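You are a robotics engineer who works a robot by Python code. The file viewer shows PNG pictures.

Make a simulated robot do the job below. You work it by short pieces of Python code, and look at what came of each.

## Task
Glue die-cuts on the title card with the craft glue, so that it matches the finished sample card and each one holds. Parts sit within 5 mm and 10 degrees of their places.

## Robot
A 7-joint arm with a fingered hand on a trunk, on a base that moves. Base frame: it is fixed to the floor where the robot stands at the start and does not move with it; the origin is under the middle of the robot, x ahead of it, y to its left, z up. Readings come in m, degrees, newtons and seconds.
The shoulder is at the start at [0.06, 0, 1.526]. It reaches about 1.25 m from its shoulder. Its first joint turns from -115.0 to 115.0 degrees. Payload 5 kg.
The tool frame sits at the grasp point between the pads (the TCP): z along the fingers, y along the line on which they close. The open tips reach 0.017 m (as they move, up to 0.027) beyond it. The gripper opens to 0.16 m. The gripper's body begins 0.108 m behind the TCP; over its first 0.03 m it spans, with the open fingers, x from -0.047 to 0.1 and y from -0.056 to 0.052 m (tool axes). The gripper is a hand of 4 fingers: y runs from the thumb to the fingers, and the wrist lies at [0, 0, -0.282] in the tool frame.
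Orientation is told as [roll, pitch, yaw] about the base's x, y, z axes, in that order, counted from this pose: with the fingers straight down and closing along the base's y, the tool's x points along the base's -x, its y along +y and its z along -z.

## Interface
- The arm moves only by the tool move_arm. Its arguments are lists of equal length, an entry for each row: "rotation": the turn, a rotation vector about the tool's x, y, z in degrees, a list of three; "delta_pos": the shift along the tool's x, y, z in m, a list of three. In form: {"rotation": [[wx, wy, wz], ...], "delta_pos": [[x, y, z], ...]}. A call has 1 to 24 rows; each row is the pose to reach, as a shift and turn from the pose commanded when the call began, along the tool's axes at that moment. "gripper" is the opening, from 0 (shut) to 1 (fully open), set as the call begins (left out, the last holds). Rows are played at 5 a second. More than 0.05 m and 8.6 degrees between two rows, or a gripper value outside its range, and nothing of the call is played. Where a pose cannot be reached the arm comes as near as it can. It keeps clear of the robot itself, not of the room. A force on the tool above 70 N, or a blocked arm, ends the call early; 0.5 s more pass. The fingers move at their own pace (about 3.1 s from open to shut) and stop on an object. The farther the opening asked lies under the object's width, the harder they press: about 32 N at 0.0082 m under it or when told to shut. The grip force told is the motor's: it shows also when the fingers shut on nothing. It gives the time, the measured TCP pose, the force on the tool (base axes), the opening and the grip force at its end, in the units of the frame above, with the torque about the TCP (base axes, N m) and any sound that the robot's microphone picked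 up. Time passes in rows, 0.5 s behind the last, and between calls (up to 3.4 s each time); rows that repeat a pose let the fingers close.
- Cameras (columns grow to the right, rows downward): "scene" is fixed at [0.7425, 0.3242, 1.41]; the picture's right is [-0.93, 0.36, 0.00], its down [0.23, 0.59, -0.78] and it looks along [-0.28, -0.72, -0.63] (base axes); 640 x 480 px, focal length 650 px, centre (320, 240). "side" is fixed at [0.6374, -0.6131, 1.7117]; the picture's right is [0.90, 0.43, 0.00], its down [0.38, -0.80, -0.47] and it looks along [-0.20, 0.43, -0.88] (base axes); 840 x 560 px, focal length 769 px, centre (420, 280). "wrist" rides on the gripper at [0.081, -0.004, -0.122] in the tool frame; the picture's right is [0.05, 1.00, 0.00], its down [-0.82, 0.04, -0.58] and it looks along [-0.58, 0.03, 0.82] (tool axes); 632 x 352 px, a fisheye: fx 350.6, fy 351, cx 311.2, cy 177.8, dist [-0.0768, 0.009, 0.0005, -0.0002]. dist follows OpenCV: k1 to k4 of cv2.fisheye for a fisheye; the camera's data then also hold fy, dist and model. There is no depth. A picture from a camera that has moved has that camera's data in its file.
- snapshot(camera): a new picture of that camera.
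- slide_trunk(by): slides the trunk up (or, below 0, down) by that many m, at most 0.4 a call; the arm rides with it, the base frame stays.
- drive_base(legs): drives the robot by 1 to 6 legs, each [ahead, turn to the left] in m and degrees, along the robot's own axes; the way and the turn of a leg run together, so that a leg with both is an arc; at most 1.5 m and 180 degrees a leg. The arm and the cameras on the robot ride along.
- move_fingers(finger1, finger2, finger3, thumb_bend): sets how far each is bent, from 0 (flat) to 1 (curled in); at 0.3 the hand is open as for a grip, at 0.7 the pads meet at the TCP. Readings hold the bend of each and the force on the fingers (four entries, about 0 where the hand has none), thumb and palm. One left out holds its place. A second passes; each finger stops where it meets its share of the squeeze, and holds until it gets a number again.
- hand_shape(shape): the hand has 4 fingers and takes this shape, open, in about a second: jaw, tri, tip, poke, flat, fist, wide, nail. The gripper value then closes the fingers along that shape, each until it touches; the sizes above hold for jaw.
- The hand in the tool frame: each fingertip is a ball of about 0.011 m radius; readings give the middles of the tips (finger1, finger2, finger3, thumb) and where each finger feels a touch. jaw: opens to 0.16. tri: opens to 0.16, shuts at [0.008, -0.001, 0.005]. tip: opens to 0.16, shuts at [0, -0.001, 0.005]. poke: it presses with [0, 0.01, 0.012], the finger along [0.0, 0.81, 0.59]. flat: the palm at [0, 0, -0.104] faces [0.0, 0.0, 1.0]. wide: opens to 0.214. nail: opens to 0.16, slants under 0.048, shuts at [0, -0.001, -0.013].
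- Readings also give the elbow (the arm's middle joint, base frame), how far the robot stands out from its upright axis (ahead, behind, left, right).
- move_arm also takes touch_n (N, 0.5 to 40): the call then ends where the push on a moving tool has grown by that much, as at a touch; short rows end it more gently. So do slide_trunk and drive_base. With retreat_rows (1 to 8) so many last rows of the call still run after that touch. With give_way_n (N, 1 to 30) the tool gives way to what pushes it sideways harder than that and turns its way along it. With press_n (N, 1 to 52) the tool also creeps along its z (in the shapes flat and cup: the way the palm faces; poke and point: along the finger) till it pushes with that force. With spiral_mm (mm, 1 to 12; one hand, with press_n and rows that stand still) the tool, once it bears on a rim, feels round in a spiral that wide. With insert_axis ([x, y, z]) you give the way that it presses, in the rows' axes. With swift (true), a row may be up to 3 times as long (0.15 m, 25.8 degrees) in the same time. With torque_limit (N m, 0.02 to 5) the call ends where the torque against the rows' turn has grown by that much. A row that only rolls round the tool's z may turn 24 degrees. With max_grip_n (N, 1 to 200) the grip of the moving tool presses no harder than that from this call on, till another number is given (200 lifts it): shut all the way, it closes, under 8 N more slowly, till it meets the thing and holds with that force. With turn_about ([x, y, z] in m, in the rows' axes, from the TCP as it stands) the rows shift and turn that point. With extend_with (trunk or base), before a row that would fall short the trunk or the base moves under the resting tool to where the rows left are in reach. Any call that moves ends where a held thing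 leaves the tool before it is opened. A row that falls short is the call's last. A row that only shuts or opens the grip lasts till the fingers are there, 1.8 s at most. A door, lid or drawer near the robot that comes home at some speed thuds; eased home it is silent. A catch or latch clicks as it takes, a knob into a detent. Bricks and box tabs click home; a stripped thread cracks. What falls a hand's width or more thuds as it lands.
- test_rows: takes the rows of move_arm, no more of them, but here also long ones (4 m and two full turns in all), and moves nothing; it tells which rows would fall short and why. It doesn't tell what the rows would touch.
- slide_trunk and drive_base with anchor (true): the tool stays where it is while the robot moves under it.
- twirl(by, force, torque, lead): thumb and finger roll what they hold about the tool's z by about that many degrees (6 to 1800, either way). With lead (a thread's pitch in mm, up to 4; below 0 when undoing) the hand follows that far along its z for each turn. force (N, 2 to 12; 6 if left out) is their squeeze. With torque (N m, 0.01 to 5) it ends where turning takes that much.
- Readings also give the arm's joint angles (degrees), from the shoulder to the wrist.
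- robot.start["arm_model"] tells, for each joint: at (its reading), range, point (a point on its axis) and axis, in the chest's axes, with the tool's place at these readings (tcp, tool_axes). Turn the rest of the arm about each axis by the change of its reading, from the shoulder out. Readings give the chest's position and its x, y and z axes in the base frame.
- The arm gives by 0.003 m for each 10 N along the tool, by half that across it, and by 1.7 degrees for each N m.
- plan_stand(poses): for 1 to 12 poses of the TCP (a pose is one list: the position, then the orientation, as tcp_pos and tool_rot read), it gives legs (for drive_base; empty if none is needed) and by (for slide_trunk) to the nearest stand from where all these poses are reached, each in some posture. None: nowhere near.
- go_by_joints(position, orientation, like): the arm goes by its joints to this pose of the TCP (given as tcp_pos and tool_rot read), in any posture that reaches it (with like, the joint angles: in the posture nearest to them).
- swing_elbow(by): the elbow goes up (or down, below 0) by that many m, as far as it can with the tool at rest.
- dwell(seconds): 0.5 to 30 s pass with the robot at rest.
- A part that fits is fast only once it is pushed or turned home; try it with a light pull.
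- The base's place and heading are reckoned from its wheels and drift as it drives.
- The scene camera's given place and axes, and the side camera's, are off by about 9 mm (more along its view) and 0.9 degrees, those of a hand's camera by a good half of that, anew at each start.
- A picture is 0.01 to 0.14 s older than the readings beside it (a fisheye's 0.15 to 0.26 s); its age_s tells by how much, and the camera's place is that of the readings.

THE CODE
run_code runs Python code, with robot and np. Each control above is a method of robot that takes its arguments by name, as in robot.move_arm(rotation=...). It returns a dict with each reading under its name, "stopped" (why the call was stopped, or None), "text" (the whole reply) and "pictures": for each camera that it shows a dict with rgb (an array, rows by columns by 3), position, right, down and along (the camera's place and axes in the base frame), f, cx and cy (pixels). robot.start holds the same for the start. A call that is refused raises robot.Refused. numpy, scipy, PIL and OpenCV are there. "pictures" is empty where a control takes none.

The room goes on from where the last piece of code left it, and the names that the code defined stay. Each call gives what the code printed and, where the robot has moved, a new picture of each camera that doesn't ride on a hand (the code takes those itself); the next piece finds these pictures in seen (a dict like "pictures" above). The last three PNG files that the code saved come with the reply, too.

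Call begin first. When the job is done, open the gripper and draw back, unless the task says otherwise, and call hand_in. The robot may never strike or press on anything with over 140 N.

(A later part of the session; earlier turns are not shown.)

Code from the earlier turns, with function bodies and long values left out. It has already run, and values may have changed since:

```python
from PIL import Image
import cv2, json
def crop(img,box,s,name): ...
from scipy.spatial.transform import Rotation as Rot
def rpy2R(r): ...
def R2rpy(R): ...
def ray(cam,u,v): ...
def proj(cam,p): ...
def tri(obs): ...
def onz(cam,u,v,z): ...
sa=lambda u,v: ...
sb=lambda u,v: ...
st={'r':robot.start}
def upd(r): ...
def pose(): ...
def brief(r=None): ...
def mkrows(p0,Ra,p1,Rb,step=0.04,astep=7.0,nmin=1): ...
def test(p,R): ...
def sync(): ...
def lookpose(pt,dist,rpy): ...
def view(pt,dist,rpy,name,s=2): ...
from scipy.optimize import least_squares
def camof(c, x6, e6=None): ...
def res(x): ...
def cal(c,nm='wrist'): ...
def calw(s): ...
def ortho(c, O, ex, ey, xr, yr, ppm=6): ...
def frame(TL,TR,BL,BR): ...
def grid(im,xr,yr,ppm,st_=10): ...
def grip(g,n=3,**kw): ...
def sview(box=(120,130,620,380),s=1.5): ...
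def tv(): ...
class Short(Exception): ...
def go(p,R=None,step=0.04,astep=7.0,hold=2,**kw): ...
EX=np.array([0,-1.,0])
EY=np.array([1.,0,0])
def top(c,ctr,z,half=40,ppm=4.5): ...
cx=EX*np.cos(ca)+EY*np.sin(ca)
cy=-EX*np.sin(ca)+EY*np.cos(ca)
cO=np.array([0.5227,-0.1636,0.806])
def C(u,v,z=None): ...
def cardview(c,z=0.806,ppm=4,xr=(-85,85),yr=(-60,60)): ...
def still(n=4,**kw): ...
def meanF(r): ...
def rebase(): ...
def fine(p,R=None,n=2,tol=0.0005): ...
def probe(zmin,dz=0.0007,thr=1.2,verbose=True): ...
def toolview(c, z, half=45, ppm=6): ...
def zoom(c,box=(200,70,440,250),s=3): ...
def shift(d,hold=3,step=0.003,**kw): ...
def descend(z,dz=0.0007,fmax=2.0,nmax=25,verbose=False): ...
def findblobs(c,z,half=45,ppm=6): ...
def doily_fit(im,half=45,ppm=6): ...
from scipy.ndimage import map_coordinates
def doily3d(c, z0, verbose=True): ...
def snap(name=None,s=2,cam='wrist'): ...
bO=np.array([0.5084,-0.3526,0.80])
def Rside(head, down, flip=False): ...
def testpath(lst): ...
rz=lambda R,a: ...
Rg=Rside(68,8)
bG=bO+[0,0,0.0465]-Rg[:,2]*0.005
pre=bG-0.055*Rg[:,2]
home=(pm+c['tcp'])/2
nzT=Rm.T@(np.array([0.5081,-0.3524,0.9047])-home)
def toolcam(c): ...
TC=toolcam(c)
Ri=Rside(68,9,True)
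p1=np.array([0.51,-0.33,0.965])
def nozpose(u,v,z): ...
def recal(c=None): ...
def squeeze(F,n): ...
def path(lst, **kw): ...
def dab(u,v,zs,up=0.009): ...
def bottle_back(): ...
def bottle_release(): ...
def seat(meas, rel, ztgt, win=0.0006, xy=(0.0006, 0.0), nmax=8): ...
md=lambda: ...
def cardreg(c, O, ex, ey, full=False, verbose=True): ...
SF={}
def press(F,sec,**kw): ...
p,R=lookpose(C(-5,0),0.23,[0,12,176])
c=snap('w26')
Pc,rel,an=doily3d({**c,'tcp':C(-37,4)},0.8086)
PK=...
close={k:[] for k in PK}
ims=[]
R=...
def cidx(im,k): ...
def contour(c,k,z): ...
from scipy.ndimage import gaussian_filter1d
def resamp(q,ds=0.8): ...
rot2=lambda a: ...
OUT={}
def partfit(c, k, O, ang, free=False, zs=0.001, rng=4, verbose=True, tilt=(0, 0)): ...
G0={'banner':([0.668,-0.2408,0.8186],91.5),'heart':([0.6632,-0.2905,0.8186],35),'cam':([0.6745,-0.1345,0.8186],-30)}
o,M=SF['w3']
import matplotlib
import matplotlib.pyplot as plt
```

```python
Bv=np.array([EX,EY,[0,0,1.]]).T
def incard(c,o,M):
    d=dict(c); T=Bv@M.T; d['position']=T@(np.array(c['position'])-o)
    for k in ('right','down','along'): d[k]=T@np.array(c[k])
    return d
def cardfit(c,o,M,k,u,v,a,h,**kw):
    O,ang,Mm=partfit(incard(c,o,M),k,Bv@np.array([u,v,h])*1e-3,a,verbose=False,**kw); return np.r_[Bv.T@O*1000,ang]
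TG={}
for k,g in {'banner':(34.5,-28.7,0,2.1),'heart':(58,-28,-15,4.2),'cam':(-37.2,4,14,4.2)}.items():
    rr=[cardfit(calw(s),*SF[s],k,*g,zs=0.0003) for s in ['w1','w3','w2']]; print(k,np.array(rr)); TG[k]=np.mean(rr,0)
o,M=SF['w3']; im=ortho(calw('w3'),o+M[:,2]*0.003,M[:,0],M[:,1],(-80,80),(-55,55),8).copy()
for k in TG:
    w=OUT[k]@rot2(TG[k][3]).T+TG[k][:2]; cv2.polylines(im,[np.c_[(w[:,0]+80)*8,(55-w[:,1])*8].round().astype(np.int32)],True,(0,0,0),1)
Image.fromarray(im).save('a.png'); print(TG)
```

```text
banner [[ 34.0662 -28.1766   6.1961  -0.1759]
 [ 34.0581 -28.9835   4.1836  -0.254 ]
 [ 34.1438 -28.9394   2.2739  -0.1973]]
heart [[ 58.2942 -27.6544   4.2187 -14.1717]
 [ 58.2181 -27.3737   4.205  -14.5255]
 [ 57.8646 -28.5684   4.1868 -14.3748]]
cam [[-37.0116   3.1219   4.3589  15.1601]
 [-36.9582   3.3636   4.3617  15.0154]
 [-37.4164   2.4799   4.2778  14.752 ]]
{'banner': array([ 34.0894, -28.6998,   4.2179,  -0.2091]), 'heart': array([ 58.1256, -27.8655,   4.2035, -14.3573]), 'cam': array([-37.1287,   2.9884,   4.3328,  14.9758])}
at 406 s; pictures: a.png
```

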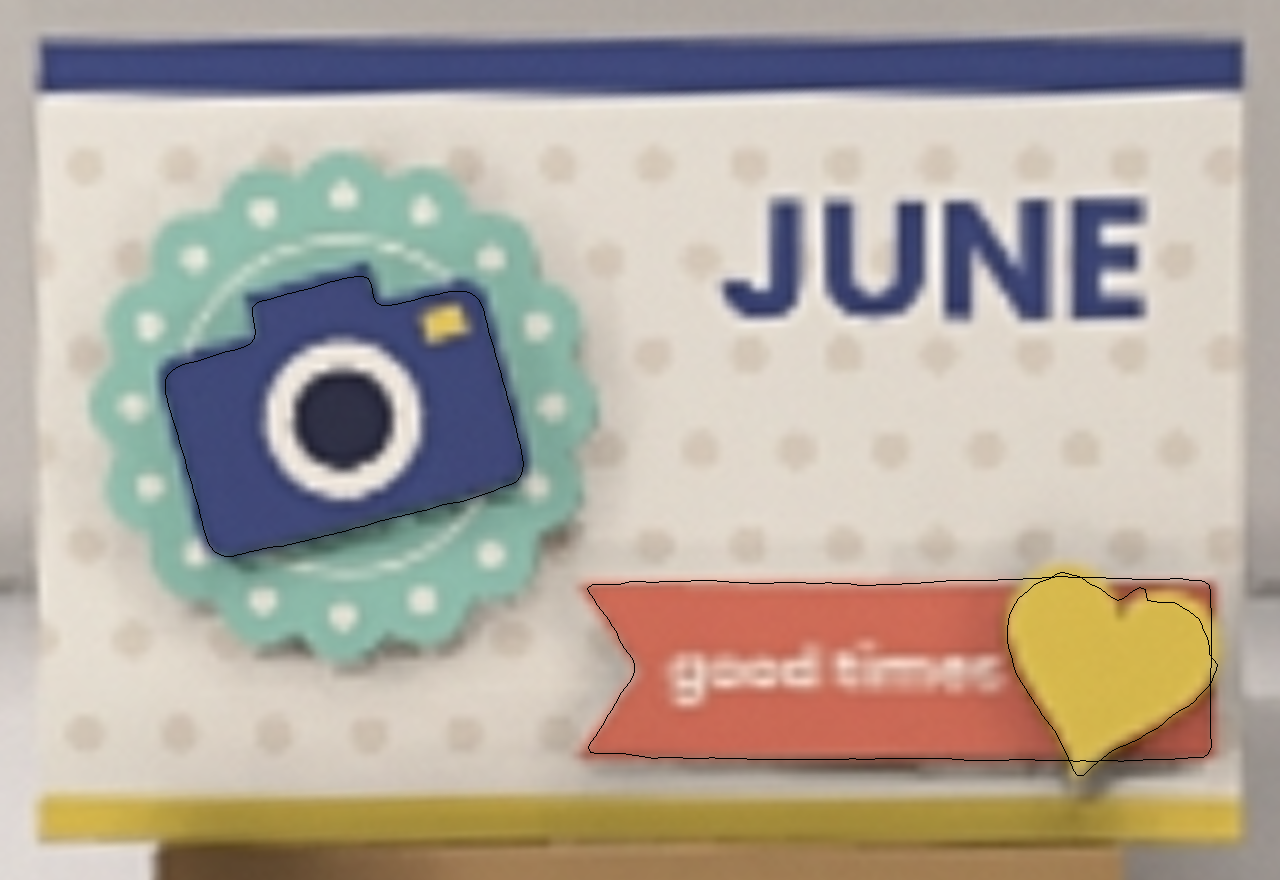

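```python
TG={'banner':np.array([34.2,-28.7,0.]),'heart':np.array([58.2,-27.5,-14.5]),'cam':np.array([-37.1,3.3,15.])}
q=OUT['heart']; i0=q[:,1].argmin(); q=np.roll(q,-i0,0); L=q[len(q)//2:]; L=L[L[:,0]<-0.3]; q=np.vstack([q[:1]*[0,1],(L*[-1,1])[::-1],L])
q=np.vstack([q,q[:1]]); s=np.r_[0,np.cumsum(np.linalg.norm(np.diff(q,axis=0),axis=1))]; t=np.arange(0,s[-1],0.8); OUT['heart']=np.c_[np.interp(t,s,q[:,0]),np.interp(t,s,q[:,1])]
for k in G0:
    rr=[partfit(cal(c),k,np.r_[PK[k]['O'][:2],0.8186],PK[k]['a'],zs=0.0002,verbose=(k=='heart')) for c in close[k]]
    PK[k]['O']=np.r_[np.mean([r[0] for r in rr],0)[:2],0.8186]; PK[k]['a']=np.mean([r[1] for r in rr]); print(PK[k])
# grip point in the part's frame (mm), tool yaw minus part angle, opening before the pinch, opening to let go
PK['banner'].update(g=np.array([6.,0.2]),dy=90.,w=22.0)
PK['cam'].update(g=np.array([0,1.3]),dy=90.,w=30.7)
hq=OUT['heart']@rot2(37).T; print(hq[hq[:,0].argmin()],hq[(np.abs(hq[:,1]+2)<5)&(hq[:,0]>0)])
def gpoint(k,O,a): w=rot2(a)@PK[k]['g']; return np.array(O)+(EX*w[0]+EY*w[1])*1e-3
def meas(k,z=0.8186,zs=0.0005,c=None,guess=None,**kw):
    c=c or snap(); d=PK[k]; c=dict(c)
    dz=(c['tcp_read'][2]-c['tcp'][2])/2; c['position']=c['position']+[0,0,dz]; c['tcp']=c['tcp']+[0,0,dz]
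    O,a,M=partfit(cal(c),k,*(guess or (np.r_[d['O'][:2],z],d['a'])),zs=zs,verbose=False,**kw)
    g=O+M[:,:2]@d['g']*1e-3; rel=c['R'].T@(g-c['tcp']); yaw=R2rpy(c['R'])[2]
    st['last']=dict(c=c,O=O,a=a,M=M,rel=rel,da=(a+d['dy']-yaw+180)%360-180); return rel
def overpart(k,h=0.014):
    d=PK[k]; return gpoint(k,d['O'],d['a'])+[0,0,h],rpy2R([0,0,d['a']+d['dy']])
go([0.65,-0.16,0.93],[0,0,100]); p,R=overpart('banner'); go(p+[0,0,0.06],R,gripper=(22+1)/160); go(p,R,step=0.015,hold=3)
rel=meas('banner'); print(rel*1000,st['last']['da'])
rel=seat(lambda:meas('banner'),rel,-0.0033,xy=(0.0006,0.0))
c=snap(); print(st['r']['finger forces'],c['tcp'],c['tcp_read']); 
r=grip(0.0,4,max_grip_n=3); print(r['t'],r['opening'],r['finger_force'],r['touch'],meanF(r),r['fingertips']); print(meas('banner')*1000)
Image.fromarray(np.hstack([zoom(c,(150,50,480,290),2.2),zoom(st['last']['c'],(150,50,480,290),2.2)])).save('a.png')
```

```text
{'p': array([ 0.6683, -0.2398,  0.8186]), 'yaw': 181.4, 'O': array([ 0.6695, -0.241 ,  0.8186]), 'a': np.float64(91.23648216744614)}
heart [ 0.6631 -0.2911  0.8186] ang 34.3 tilt [-0.   0.1] n 89 / 99 rms 0.27 bias 0.21
heart [ 0.6643 -0.2921  0.8187] ang 33.7 tilt [0.  0.2] n 92 / 99 rms 0.28 bias 0.10
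heart [ 0.6635 -0.2908  0.8186] ang 33.8 tilt [ 0.1 -0. ] n 91 / 99 rms 0.22 bias 0.06
heart [ 0.6638 -0.2897  0.8186] ang 34.5 tilt [ 0.1 -0.1] n 94 / 99 rms 0.25 bias 0.01
heart [ 0.6634 -0.2911  0.8186] ang 34.8 tilt [ 0.1 -0.1] n 95 / 99 rms 0.26 bias 0.05
{'p': array([ 0.6632, -0.2882,  0.8186]), 'yaw': 177.0, 'O': array([ 0.6636, -0.2909,  0.8186]), 'a': np.float64(34.234407943564534)}
{'p': array([ 0.6757, -0.1352,  0.8186]), 'yaw': 60.0, 'O': array([ 0.6738, -0.1345,  0.8186]), 'a': np.float64(-28.9815207097783)}
[-13.2158  -1.0376] [[ 8.9631 -6.7659]
 [ 9.0281 -5.9688]
 [ 9.1558 -5.1792]
 [ 9.3275 -4.398 ]
 [ 9.5419 -3.6274]
 [ 9.7214 -2.8479]
 [ 9.8694 -2.0619]
 [10.054  -1.2838]
 [10.1798 -0.4937]
 [10.3092  0.2956]
 [10.4699  1.0791]
 [10.5868  1.8705]
 [10.6878  2.6639]]
[ 1.1089 -0.5955 12.9285] 0.27843431634516946
   413.9 [ 0.2935  0.4954 -0.4353] 0.08
   414.6 [ 1.4473  0.6986 -3.1638] -0.01
[0.1, 0.0, 0.0, 0.0, 0.0, 0.0] [ 0.6746 -0.2406  0.815 ] [ 0.6735 -0.2397  0.8161]
416.2 0.0135 3.0 [None, [0.0005, 0.0102, -0.0018], [-0.0297, 0.1154, 0.0015], [0.0, -0.0127, -0.0008]] [ 0.05 -0.1   0.27] [[0.0307, 0.1115, -0.0059], [0.0006, 0.0164, -0.0113], [-0.0295, 0.116, -0.0079], [0.0002, -0.02, -0.0139]]
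[ 0.716   0.1875 -2.2034]
at 416 s; pictures: scene, side, a.png
```

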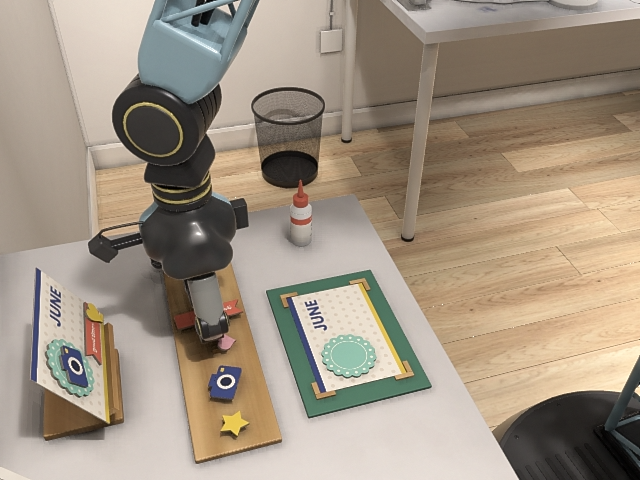

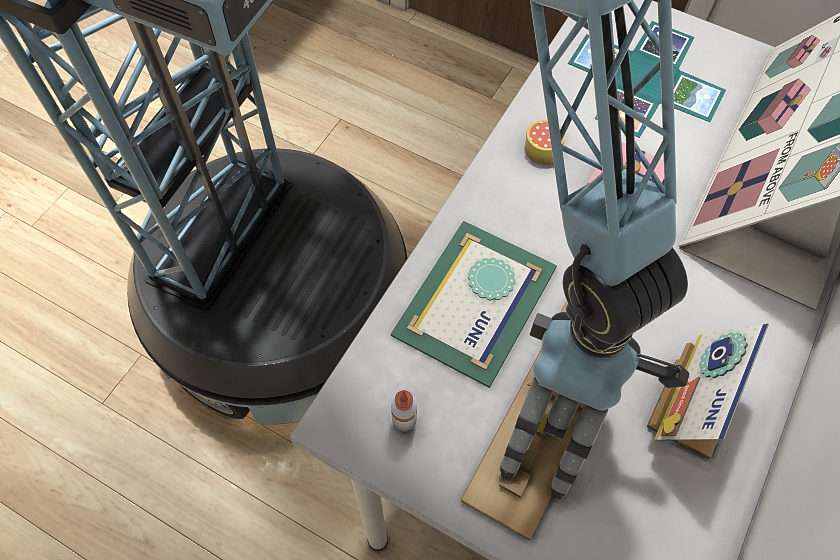

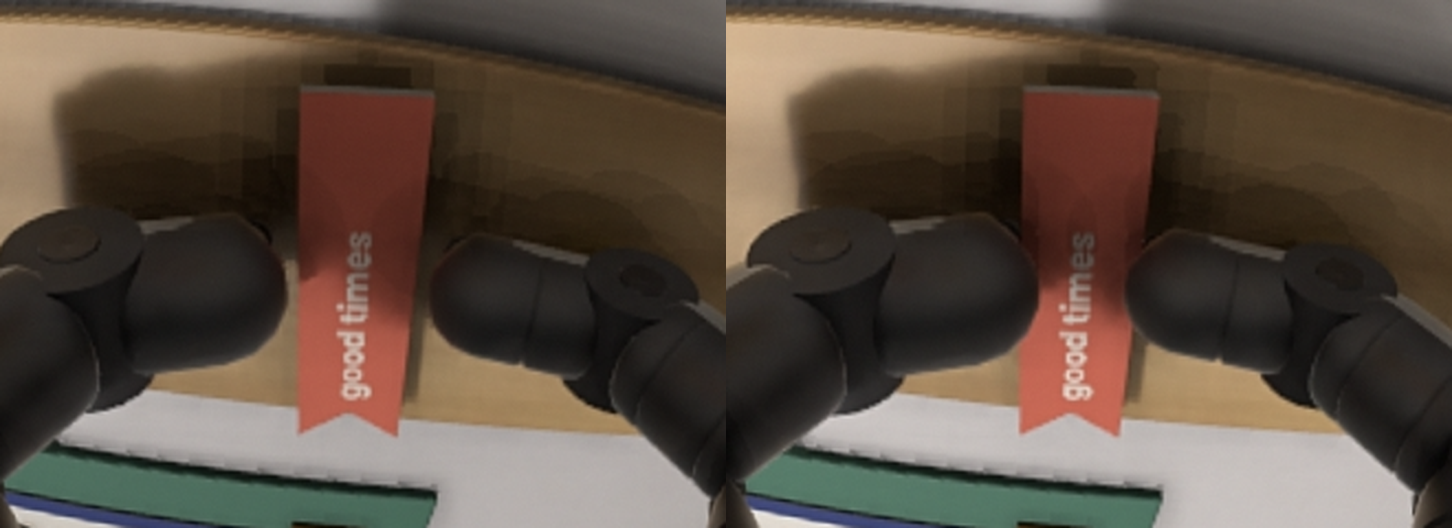

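```python
cc=st['last']['c']; print('free z before',meas('banner',c=cc,zs=0.02)*1000)
r=shift([0,0,0.012],step=0.003); print(r['opening'],r['finger_force'],r['touch'],r['fingertips'])
def held(k,c=None):
    c=c or snap(); d=PK[k]; yaw=R2rpy(c['R'])[2]; a=yaw-d['dy']; w=rot2(a)@d['g']
    O=c['tcp']+[0,0,0.003]-(EX*w[0]+EY*w[1])*1e-3
    rel=meas(k,c=c,guess=(O,a),zs=0.02 if k!='heart' else 0.0005,free=(k!='heart')); L=st['last']
    print('held',k,rel*1000,'da %.1f'%L['da'],'normal in tool',c['R'].T@L['M'][:,2]); return rel
held('banner'); R=st['cmd'][1]
go(st['cmd'][0]+[0,0,0.005],[0,0,195]); go(st['cmd'][0]-[0,0,0.005],R); still(5); rel=held('banner'); print(st['r']['touch'])
```

```text
free z before [ 1.7248  0.1231 -3.9428]
0.0135 3.1 [None, [0.0003, 0.0096, -0.003], None, [-0.0001, -0.0114, -0.0021]] [[0.0294, 0.1114, -0.0035], [0.0006, 0.0164, -0.0113], [-0.0303, 0.1144, -0.006], [0.001, -0.0212, -0.0143]]
held banner [ 4.4136 -0.2992 -8.5779] da -0.3 normal in tool [-0.0448  0.0066 -0.999 ]
held banner [ 4.2428 -0.3063 -8.2901] da -0.3 normal in tool [-0.0423  0.0067 -0.9991]
[None, [0.0004, 0.0101, -0.0016], None, [0.0, -0.0126, -0.0013]]
at 421 s; pictures: scene, side
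```

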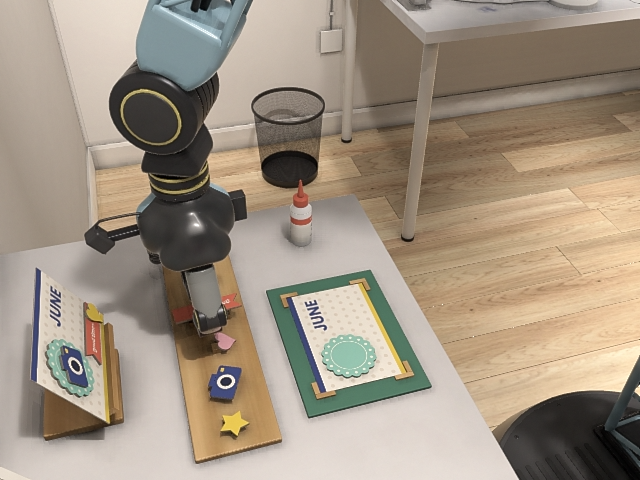

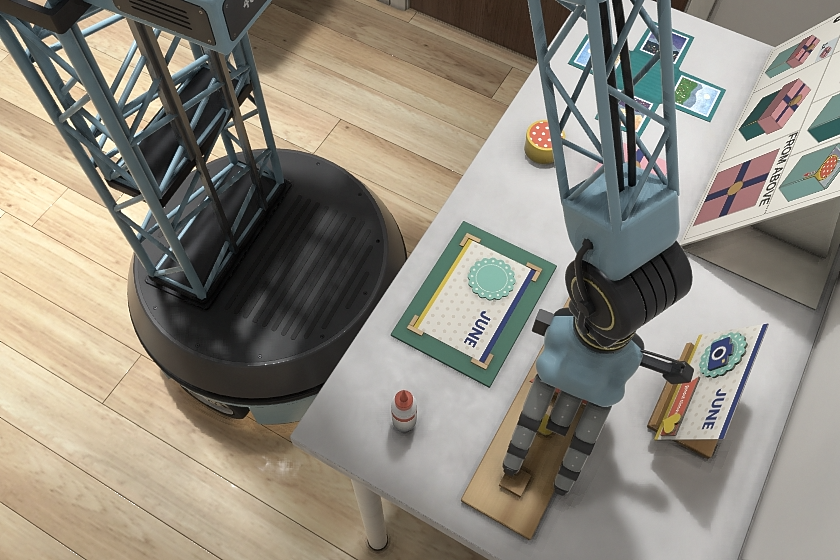

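```python
def held(k,c=None,free=True):
    c=c or snap(); d=PK[k]; yaw=R2rpy(c['R'])[2]; a=yaw-d['dy']; w=rot2(a)@d['g']
    c=dict(c); c['tcp_read']=c['tcp']
    O=c['tcp']+[0,0,0.003]-(EX*w[0]+EY*w[1])*1e-3
    rel=meas(k,c=c,guess=(O,a),zs=0.00005,free=free); L=st['last']
    print('held',k,rel*1000,'da %.1f'%L['da'],'normal in tool',c['R'].T@L['M'][:,2]); return rel
held('banner')
descend(0.8158,dz=0.001,fmax=1.2,verbose=True); held('banner')
r=grip(22/160,4); print(r['opening'])
shift([0,0,0.02],step=0.005); rel=meas('banner'); L=st['last']; print(L['O'],L['a']); PK['banner']['O'][:2]=L['O'][:2]; PK['banner']['a']=L['a']
Image.fromarray(toolview(L['c'],0.8186,60,6)).save('a.png')
```

```text
held banner [ 1.1958 -0.139  -3.0324] da -0.4 normal in tool [-0.0068  0.0156 -0.9999]
[0.6758, -0.2402, 0.82] [-0.12 -0.1  -0.27]
[0.6758, -0.2403, 0.8194] [0.38 0.3  1.16]
[0.6745, -0.2384, 0.8171] [0.77 0.13 1.51]
touch [0.6745, -0.2384, 0.8171] [0.77 0.13 1.51]
held banner [ 1.1267 -0.1373 -3.0997] da -0.2 normal in tool [-0.0169  0.0112 -0.9998]
0.0216
[ 0.67   -0.2387  0.8189] 90.7250945604996
at 428 s; pictures: scene, side, a.png
```

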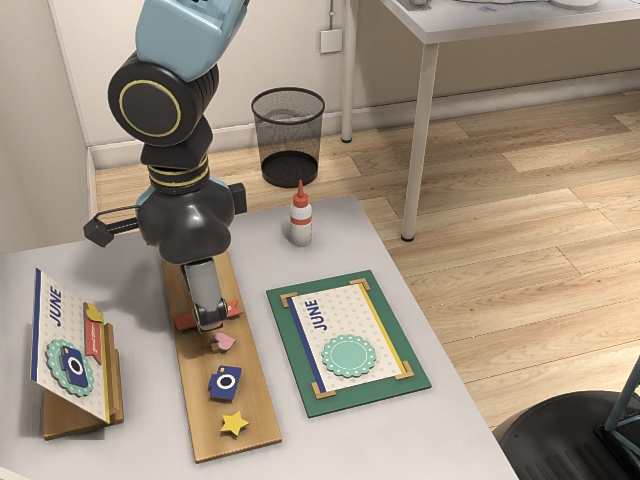

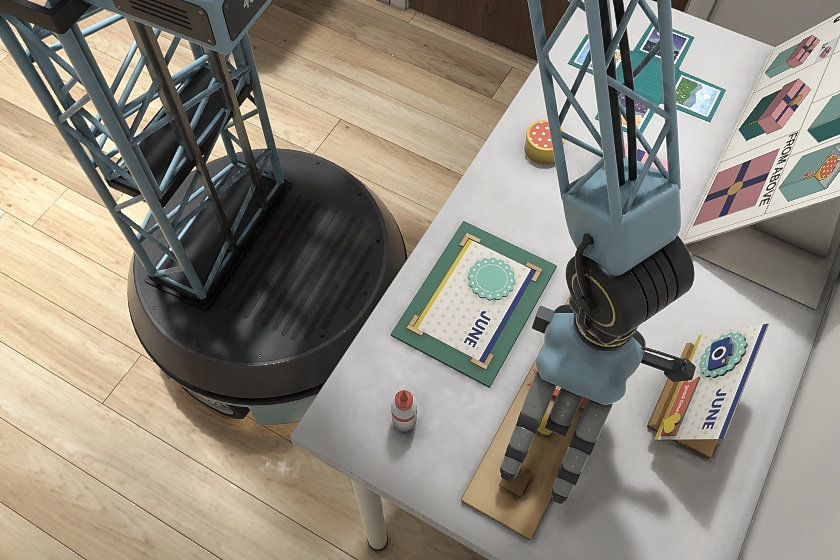

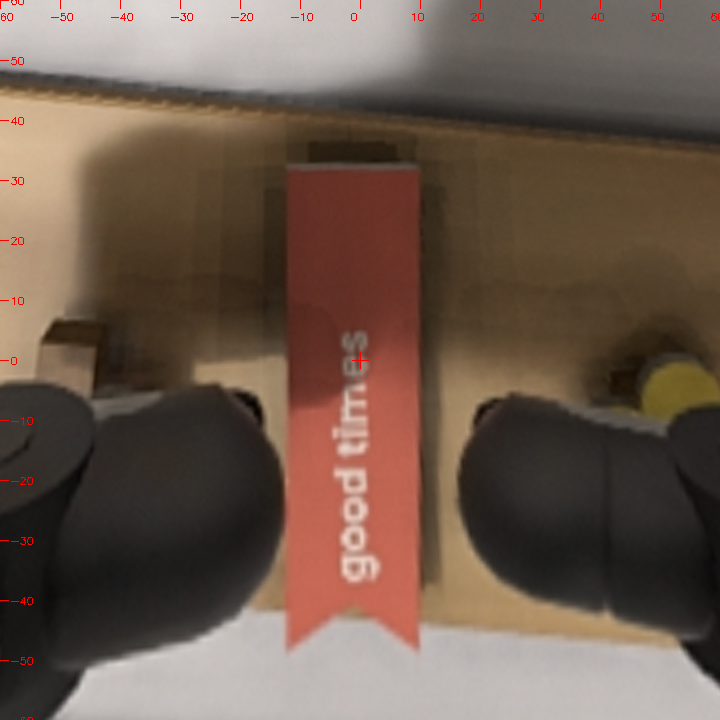

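```python
shift([0,0,0.07],step=0.025,hold=0)
go(C(7,4.5,0.92),[0,0,120],gripper=0.04); Rt=rpy2R([0,0,85.9])
go(C(7,4.5,0.85),Rt); go(C(7,4.5,0.812),Rt,step=0.012,hold=3); recal()
def doilyoncard(c=None,verbose=True):
    c=c or snap(); Pc,rel,an=doily3d({**c,'tcp':C(-36,4.5)},0.8083,False); o,M=cardreg(cal(c),cO,cx,cy,verbose=verbose); return M.T@(Pc-o)*1000
go(C(5,4.5,0.808),Rt,step=0.002,hold=2)
descend(0.8045,fmax=0.6,verbose=True)
c0=snap(); Image.fromarray(cardview(cal(c0),0.807,6)).save('a.png'); print(st['r']['finger forces'],meanF(still(4)))
```

```text
[0.527, -0.1679, 0.8074] [-0.32  0.36  0.02]
[0.5261, -0.1682, 0.8063] [0.11 0.21 0.47]
[0.5262, -0.1681, 0.8063] [ 0.17 -0.06 -0.05]
[0.5259, -0.1688, 0.8058] [ 0.16 -0.21  0.05]
[0.5271, -0.1679, 0.804] [-0.25 -0.03  1.46]
touch [0.5271, -0.1679, 0.804] [-0.25 -0.03  1.46]
[0.0, 1.5, 0.1, 0.1, 0.1, 0.1] [ 0.41 -0.3   1.74]
at 441 s; pictures: scene, side, a.png
```

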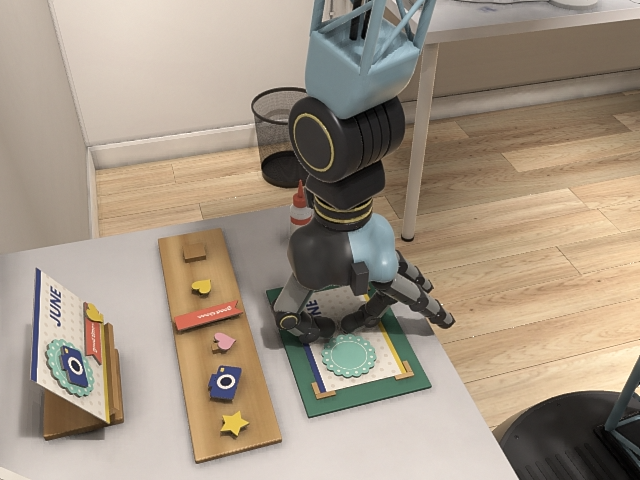

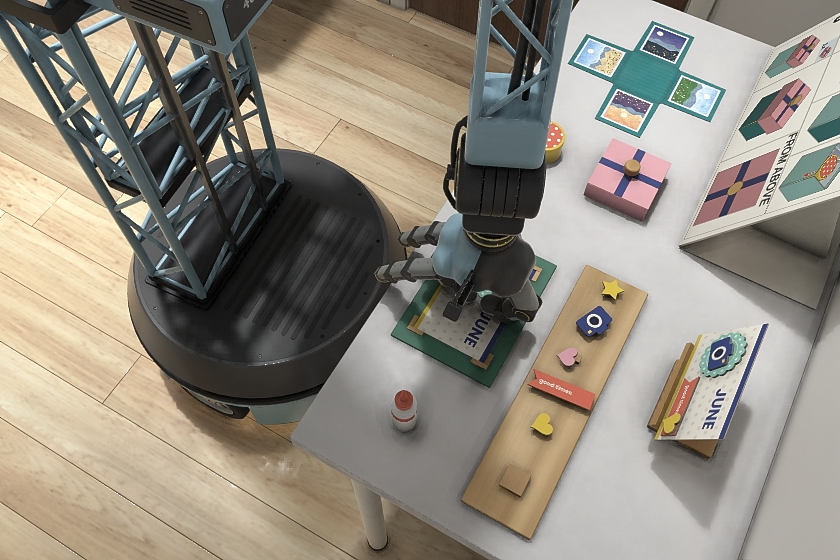

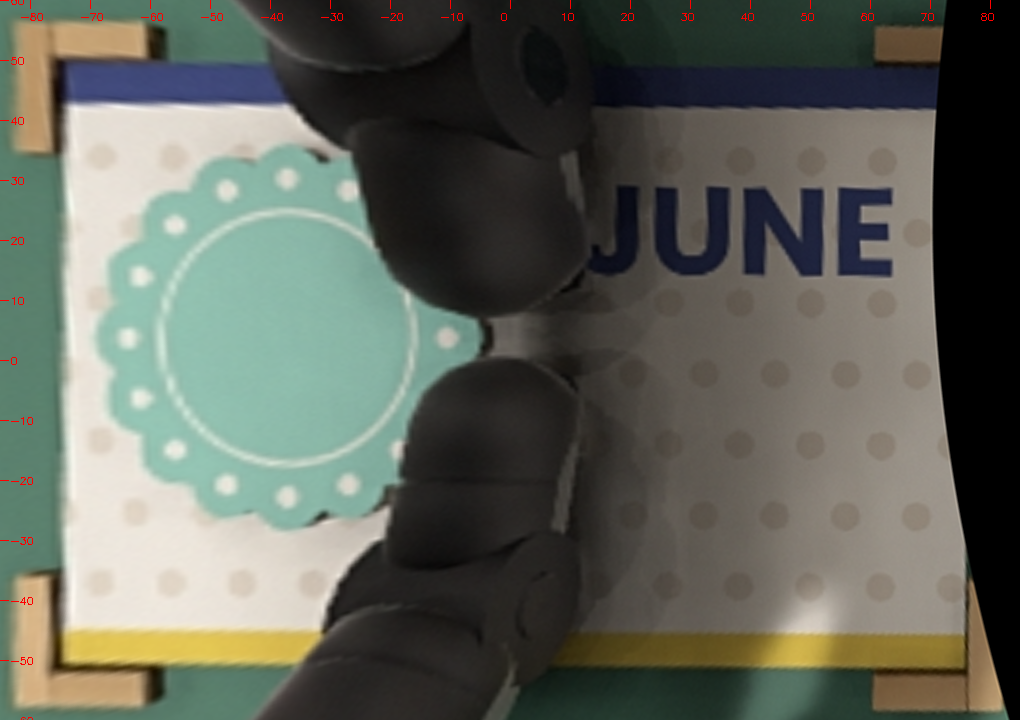

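```python
def nudge(dirv,n,fmax=1.8,ds=0.0004):
    for i in range(n):
        r=shift(-np.array(dirv)*-ds,hold=4); F=meanF(r)
        print(i,(np.array([cx,cy])@(np.array(r['tcp_pos'])-cO)*1000).round(1),r['tcp_pos'][2],'side %.2f'%(-F@dirv),'up %.2f'%F[2],r['touch'][1] if r.get('touch') else None,r['touch'][3] if r.get('touch') else None)
        if -F@dirv>fmax: break
e0=doilyoncard(c0); print(e0)
nudge(-cx,18)
c1=snap(); print(doilyoncard(c1))
shift(cx*0.002); shift([0,0,0.03],step=0.01); print(doilyoncard())
Image.fromarray(np.vstack([cardview(cal(c0),0.807,5),cardview(cal(c1),0.807,5)])).save('a.png')
```

```text
card shift mm [-0.2122 -1.193  -0.9195] rot [ 0.087   0.0993 -0.449 ] n 15 rms 1.09
[-36.0894   4.7342   2.6029]
0 [3.9 4.8] 0.8042 side 0.11 up 2.03 [0.001, 0.0141, -0.0029] None
1 [1.4 4.8] 0.8061 side 0.33 up 1.34 [-0.0003, 0.0144, -0.0018] None
2 [2.6 4.2] 0.8056 side -0.15 up 0.83 [-0.0006, 0.0146, -0.0006] None
3 [2.6 5. ] 0.8048 side -0.26 up 1.54 [-0.0005, 0.0137, -0.0022] [-0.0002, -0.0156, -0.0022]
4 [1.9 6.2] 0.806 side 0.99 up 1.23 None [-0.0033, -0.0113, -0.0021]
5 [1.8 6.2] 0.806 side 0.51 up 0.36 None [-0.0032, -0.0113, -0.0016]
6 [1.7 6.3] 0.806 side 2.34 up 2.95 [0.0001, 0.0128, -0.0012] [-0.0051, -0.0106, -0.0021]
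card shift mm [-0.3744 -1.1421 -0.9345] rot [ 0.0093  0.0544 -0.3507] n 14 rms 0.9
[-36.4814   4.828    2.4073]
card shift mm [-0.5054 -0.6062  0.0715] rot [ 0.1057  0.0843 -0.2407] n 20 rms 1.36
[-36.238    4.8054   1.744 ]
at 452 s; pictures: scene, side, a.png
```

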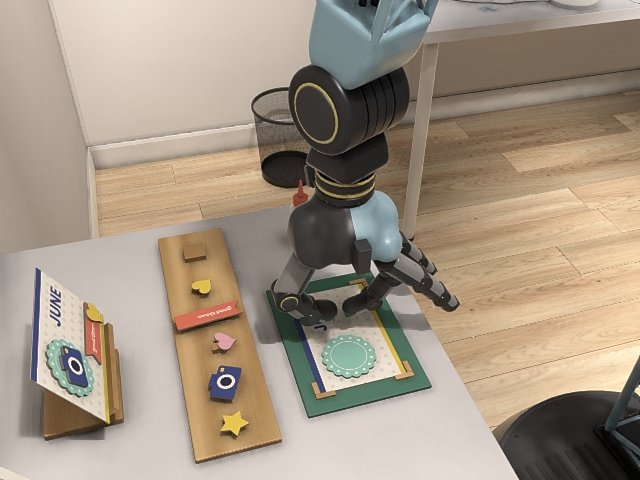

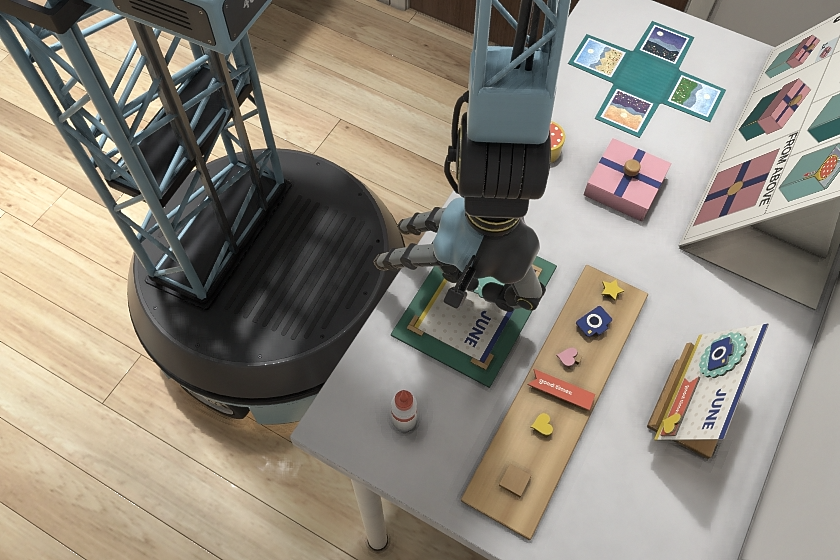

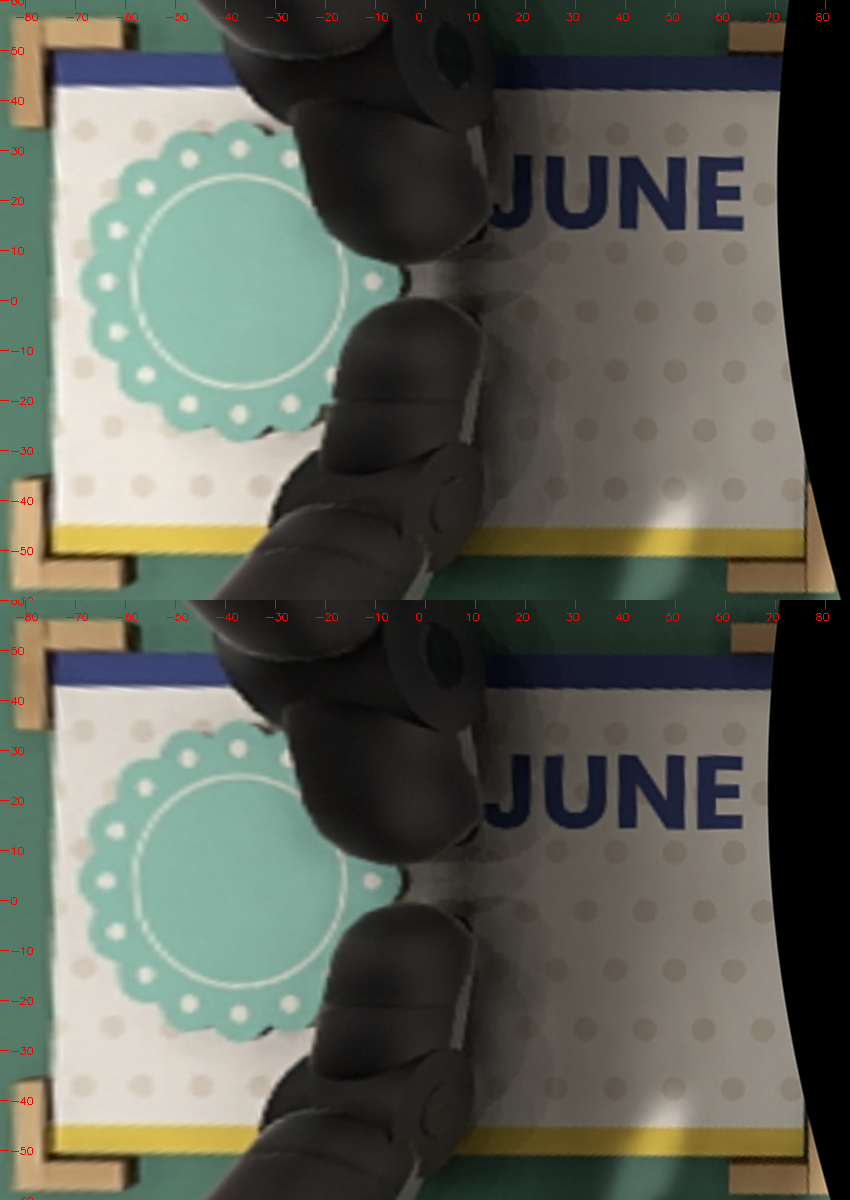

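```python
def nozzle_px(c,uv0):
    im=c['rgb'].astype(np.float32); I=(im[...,0]-im[...,1])/(im.sum(2)+15)
    u0,v0=int(uv0[0]),int(uv0[1]); sub=I[v0-16:v0+14,u0-12:u0+13]>0.11
    rows=np.where(sub.any(1))[0]; v=rows.max(); vv=v-3; u=np.where(sub[vv])[0].mean()
    return np.array([u0-12+u+.5,v0-16+v+1.2])
def bottle_pick():
    global bO,bG,pre,home,nzT
    path([(np.r_[st['cmd'][0][:2],0.98],None,0.03,7,0),([0.53,-0.33,1.02],rpy2R([0,-10,85]),0.04,8,0)])
    upd(robot.hand_shape(shape='jaw'))
    s=cal(snap(cam='scene'),'scene'); 
    bG=bO+[0,0,0.0465]-Rg[:,2]*0.005; pre=bG-0.055*Rg[:,2]
    path([([0.50,-0.40,1.0],rpy2R([0,-45,72]),0.04,8,0),(pre+[0,0,0.11],Rg,0.04,8,0),(pre+[0,0,0.005],Rg,0.02,7,3)],gripper=0.45,max_grip_n=200)
    c=snap(); recal(c); cc=cal(c); tip=bO+[0,0,0.1047]; uv=nozzle_px(c,proj(cc,tip)); o,d=ray(cc,*uv)
    h=Rg[:,2]*[1,1,0]; t=((tip-o)@h)/(d@h); q=o+d*t; print('nozzle seen',q,'expected',tip,st['r']['opening'])
    assert np.linalg.norm(q-tip)<0.005
    bG[:2]+=(q-tip)[:2]*0.7
    go(bG+[0,0,0.001],Rg,step=0.008,hold=3,touch_n=4); assert not st['r']['stopped']
    descend(bG[2]+0.0003)
    r=grip(0.0,12,max_grip_n=4); print(r['tcp_pos'],r['opening'],r['finger forces'],r['touch'])
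    c=snap(); pm,Rm=pose(); home=(pm+c['tcp'])/2
    uv=nozzle_px(c,proj(TC,nzT)); o,d=ray(TC,*uv); zt=np.mean([r['touch'][i][2] for i in (1,3)])
    n0=Rm.T@(tip-home); q=o+d*((n0-o)@d); print('nozzle in tool',n0,q,uv*2); nzT=q
    return c
bO=np.array([0.5094,-0.3530,0.80])
print(tri([(cal(seen['scene'],'scene'),300.3,179.5),(cal(seen['side'],'side'),403.7,391.5)]))
c=bottle_pick(); Image.fromarray(zoom(c,(150,50,480,320),3)).save('a.png')
```

```text
(array([ 0.5087, -0.3509,  0.9039]), [0.0002, 0.0002])
nozzle seen [ 0.5074 -0.3522  0.9016] expected [ 0.5094 -0.353   0.9047] 0.0725
[0.5057, -0.3575, 0.8474] 0.0228 [1.0, 2.3, 1.0, 0.0, 4.4, 0.0] [[0.0299, 0.0152, 0.0081], [-0.0005, 0.0161, 0.0083], [-0.0302, 0.0112, 0.0056], [-0.0005, -0.0138, 0.0067]]
nozzle in tool [-0.0585 -0.0019 -0.0022] [-0.0574  0.0019 -0.0012] [617.  520.4]
at 469 s; pictures: scene, side, a.png
```

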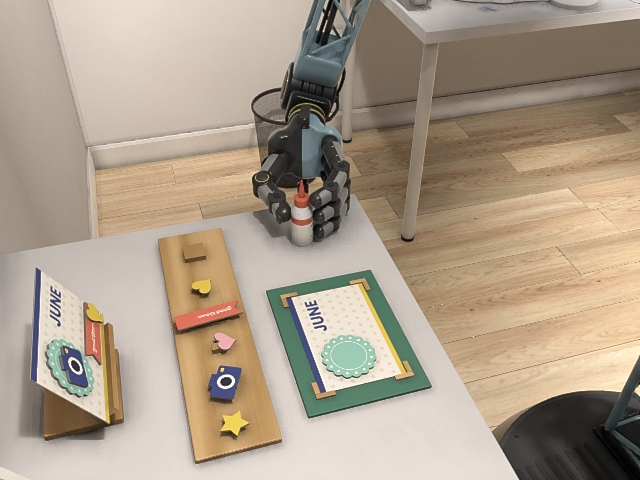

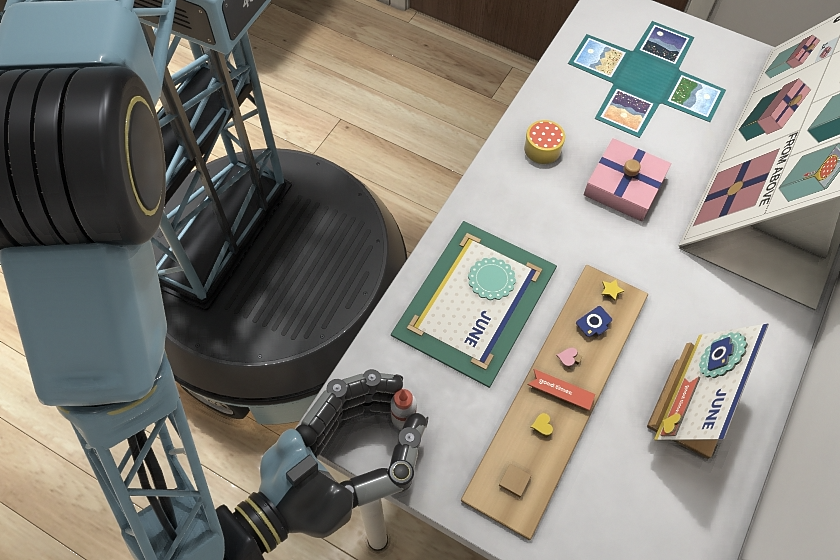

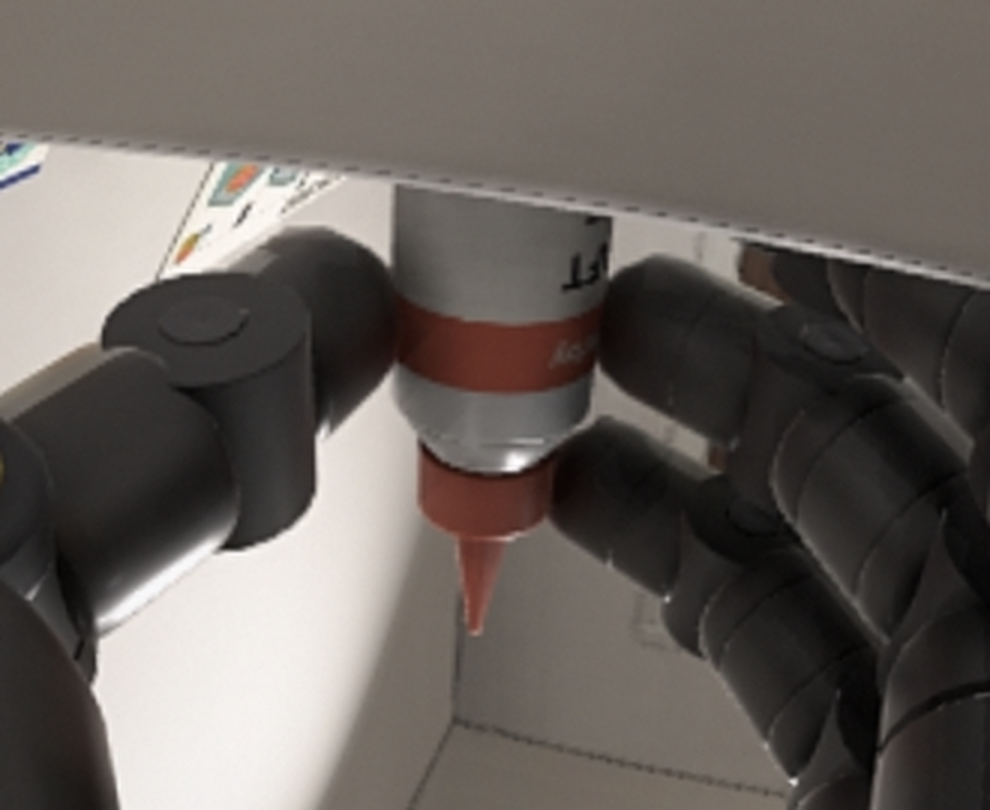

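```python
OFFS=np.array([-1.5,0.6])
def nozpose(u,v,z): return C(u+OFFS[0],v+OFFS[1],z)-Ri@nzT
def bottle_over(u,v,zs):
    global nzT
    p=st['cmd'][0]
    path([(p+[0,0,0.03],None,0.008,7,0),(p+[0,0,0.12],None,0.025,7,0),(p1,rz(Rg,-90),0.04,8,0)])
    path([(p1,Ri,0.04,8,0),(nozpose(u,v,0.86),Ri,0.03,7,0)])
    go(nozpose(u,v,zs+0.014),Ri,step=0.012,hold=3); c=snap(); recal(c)
    uv=nozzle_px(c,proj(TC,nzT)); o,d=ray(TC,*uv); q=o+d*((nzT-o)@d); print('nozzle in tool',nzT,q); nzT=q
    return c
c=bottle_over(26,-28.7,0.806)
c=dab(26,-28.7,0.806)
shift([0,0,0.012],step=0.01,hold=2); c2=snap(); o,M=cardreg(cal(c2),cO,cx,cy)
Image.fromarray(np.hstack([zoom(c,(200,170,420,350),3),grid(ortho(cal(c2),o,M[:,0],M[:,1],(-20,85),(-60,30),6),(-20,85),(-60,30),6)])).save('a.png'); print(st['r']['t'])
```

```text
nozzle in tool [-0.0574  0.0019 -0.0012] [-0.0575  0.0011 -0.0012]
480.6 [0.0016 0.0008 0.0042] [ 0.18 -0.04 -0.3 ]
card shift mm [-0.1063  0.7959 -0.4271] rot [ 0.0654 -0.0739 -0.1097] n 14 rms 2.79
481.5
at 482 s; pictures: scene, side, a.png
```

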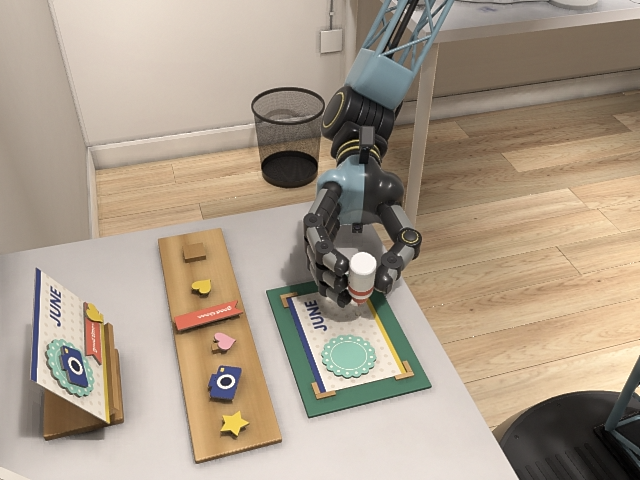

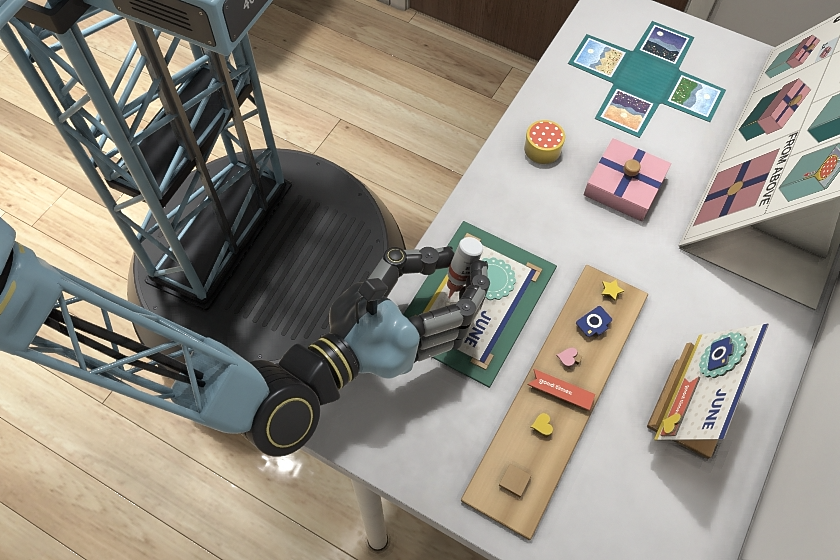

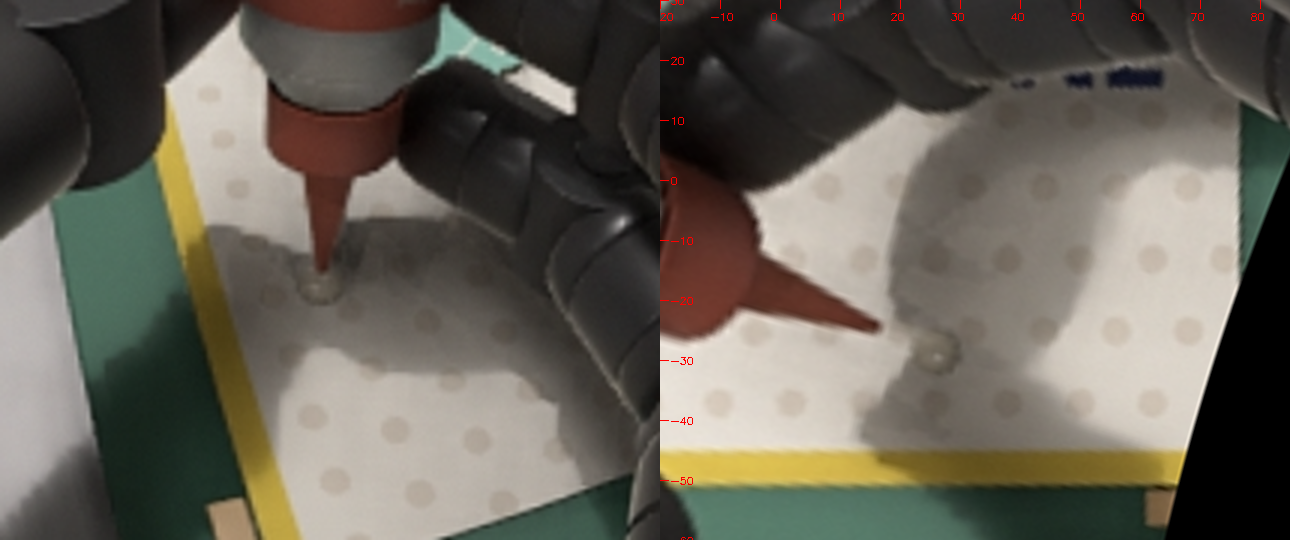

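```python
for u in (10,43,60): c=dab(u,-28.7,0.806)
shift([0,0,0.015],step=0.01,hold=1); c2=snap()
Image.fromarray(grid(ortho(cal(c2),cO,cx,cy,(-20,85),(-60,30),6),(-20,85),(-60,30),6)).save('a.png')
def bottle_release():
    p=st['cmd'][0]
    r=path([(p+[0,0,0.002],None,0.01,7,4)],gripper=0.45)
    if r['opening']<0.05: r=still(2)
    p=st['cmd'][0]; print('open',st['r']['opening'])
    path([(p-0.055*Rg[:,2]+[0,0,0.004],None,0.02,7,0),(pre+[0,0,0.10],None,0.045,7,0),([0.51,-0.40,1.0],rpy2R([0,-25,85]),0.045,8.3,0)])
c=bottle_back(); F=meanF(st['r']); assert F[2]>0.8 or st['r']['stopped'] or pose()[0][2]<home[2]+0.0008, 'not down'
bottle_release(); upd(robot.hand_shape(shape='nail'))
def pick(k,via):
    p,R=overpart(k); w=PK[k]['w']
    path([(via[0],rpy2R(via[1]),0.045,8.3,0),(p+[0,0,0.05],R,0.04,8.3,0),(p,R,0.015,7,3)],gripper=(w+1)/160,max_grip_n=200)
    rel=meas(k); print(st['r']['t'],st['r']['opening'],rel*1000,st['last']['da']); assert abs(st['r']['opening']-(w+1)/1000)<0.004
    rel=seat(lambda:meas(k),rel,-0.0033,xy=(0.0006,0.0))
    r=grip(0.0,4,max_grip_n=3); print(r['t'],r['opening'],r['finger_force'],r['touch'],meanF(r))
    assert w-12<r['opening']*1000<w-4
    r=shift([0,0,0.010],step=0.003,hold=1); print(r['t'],r['opening'],r['touch']); return held(k)
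pick('banner',([0.62,-0.30,0.98],[0,0,150]))
Image.fromarray(zoom(st['last']['c'],(150,50,480,290),2.2)).save('b.png')
```

```text
483.4 [0.0017 0.0007 0.0045] [-0.01  0.2  -0.4 ]
485.5 [0.0008 0.0002 0.0043] [-0.57  0.49 -0.55]
487.4 [0.0019 0.0008 0.0035] [-0.21 -0.39 -0.37]
above home [ 0.0002 -0.0015  0.0073] 496.0
{'t': 498.5, 'stopped': None, 'tcp_pos': [0.5057, -0.3588, 0.8469], 'tool_rot': [-1.6, -82.2, 69.7], 'wrist_force': [-0.2, 0.8, 1.3], 'opening': 0.0231, 'finger_force': 4.4, 'joint angles': [60.1, 77.2, -1.3, 81.2, 51.4, 96.5, 105.9]} []
[ 0.  -0.6  1.5]
open 0.0603
508.3 0.0229 [-0.3424  1.3812 12.0944] 0.21303627911925105
   509.4 [-0.011   0.123   0.4771] -0.16
   510.1 [ 0.3998  0.1761 -2.7184] -0.15
512.0 0.013 3.3 [None, [-0.0006, 0.0098, -0.0018], [-0.0291, 0.114, 0.0023], [0.0004, -0.0129, -0.0021]] [ 0.05 -0.18  0.78]
513.3 0.013 [None, [0.0001, 0.0103, -0.0015], None, [-0.0009, -0.0121, -0.0028]]
held banner [ 0.2197 -0.5368 -3.0319] da -0.3 normal in tool [-0.0069 -0.0091 -0.9999]
at 513 s; pictures: scene, side, a.png, b.png
```

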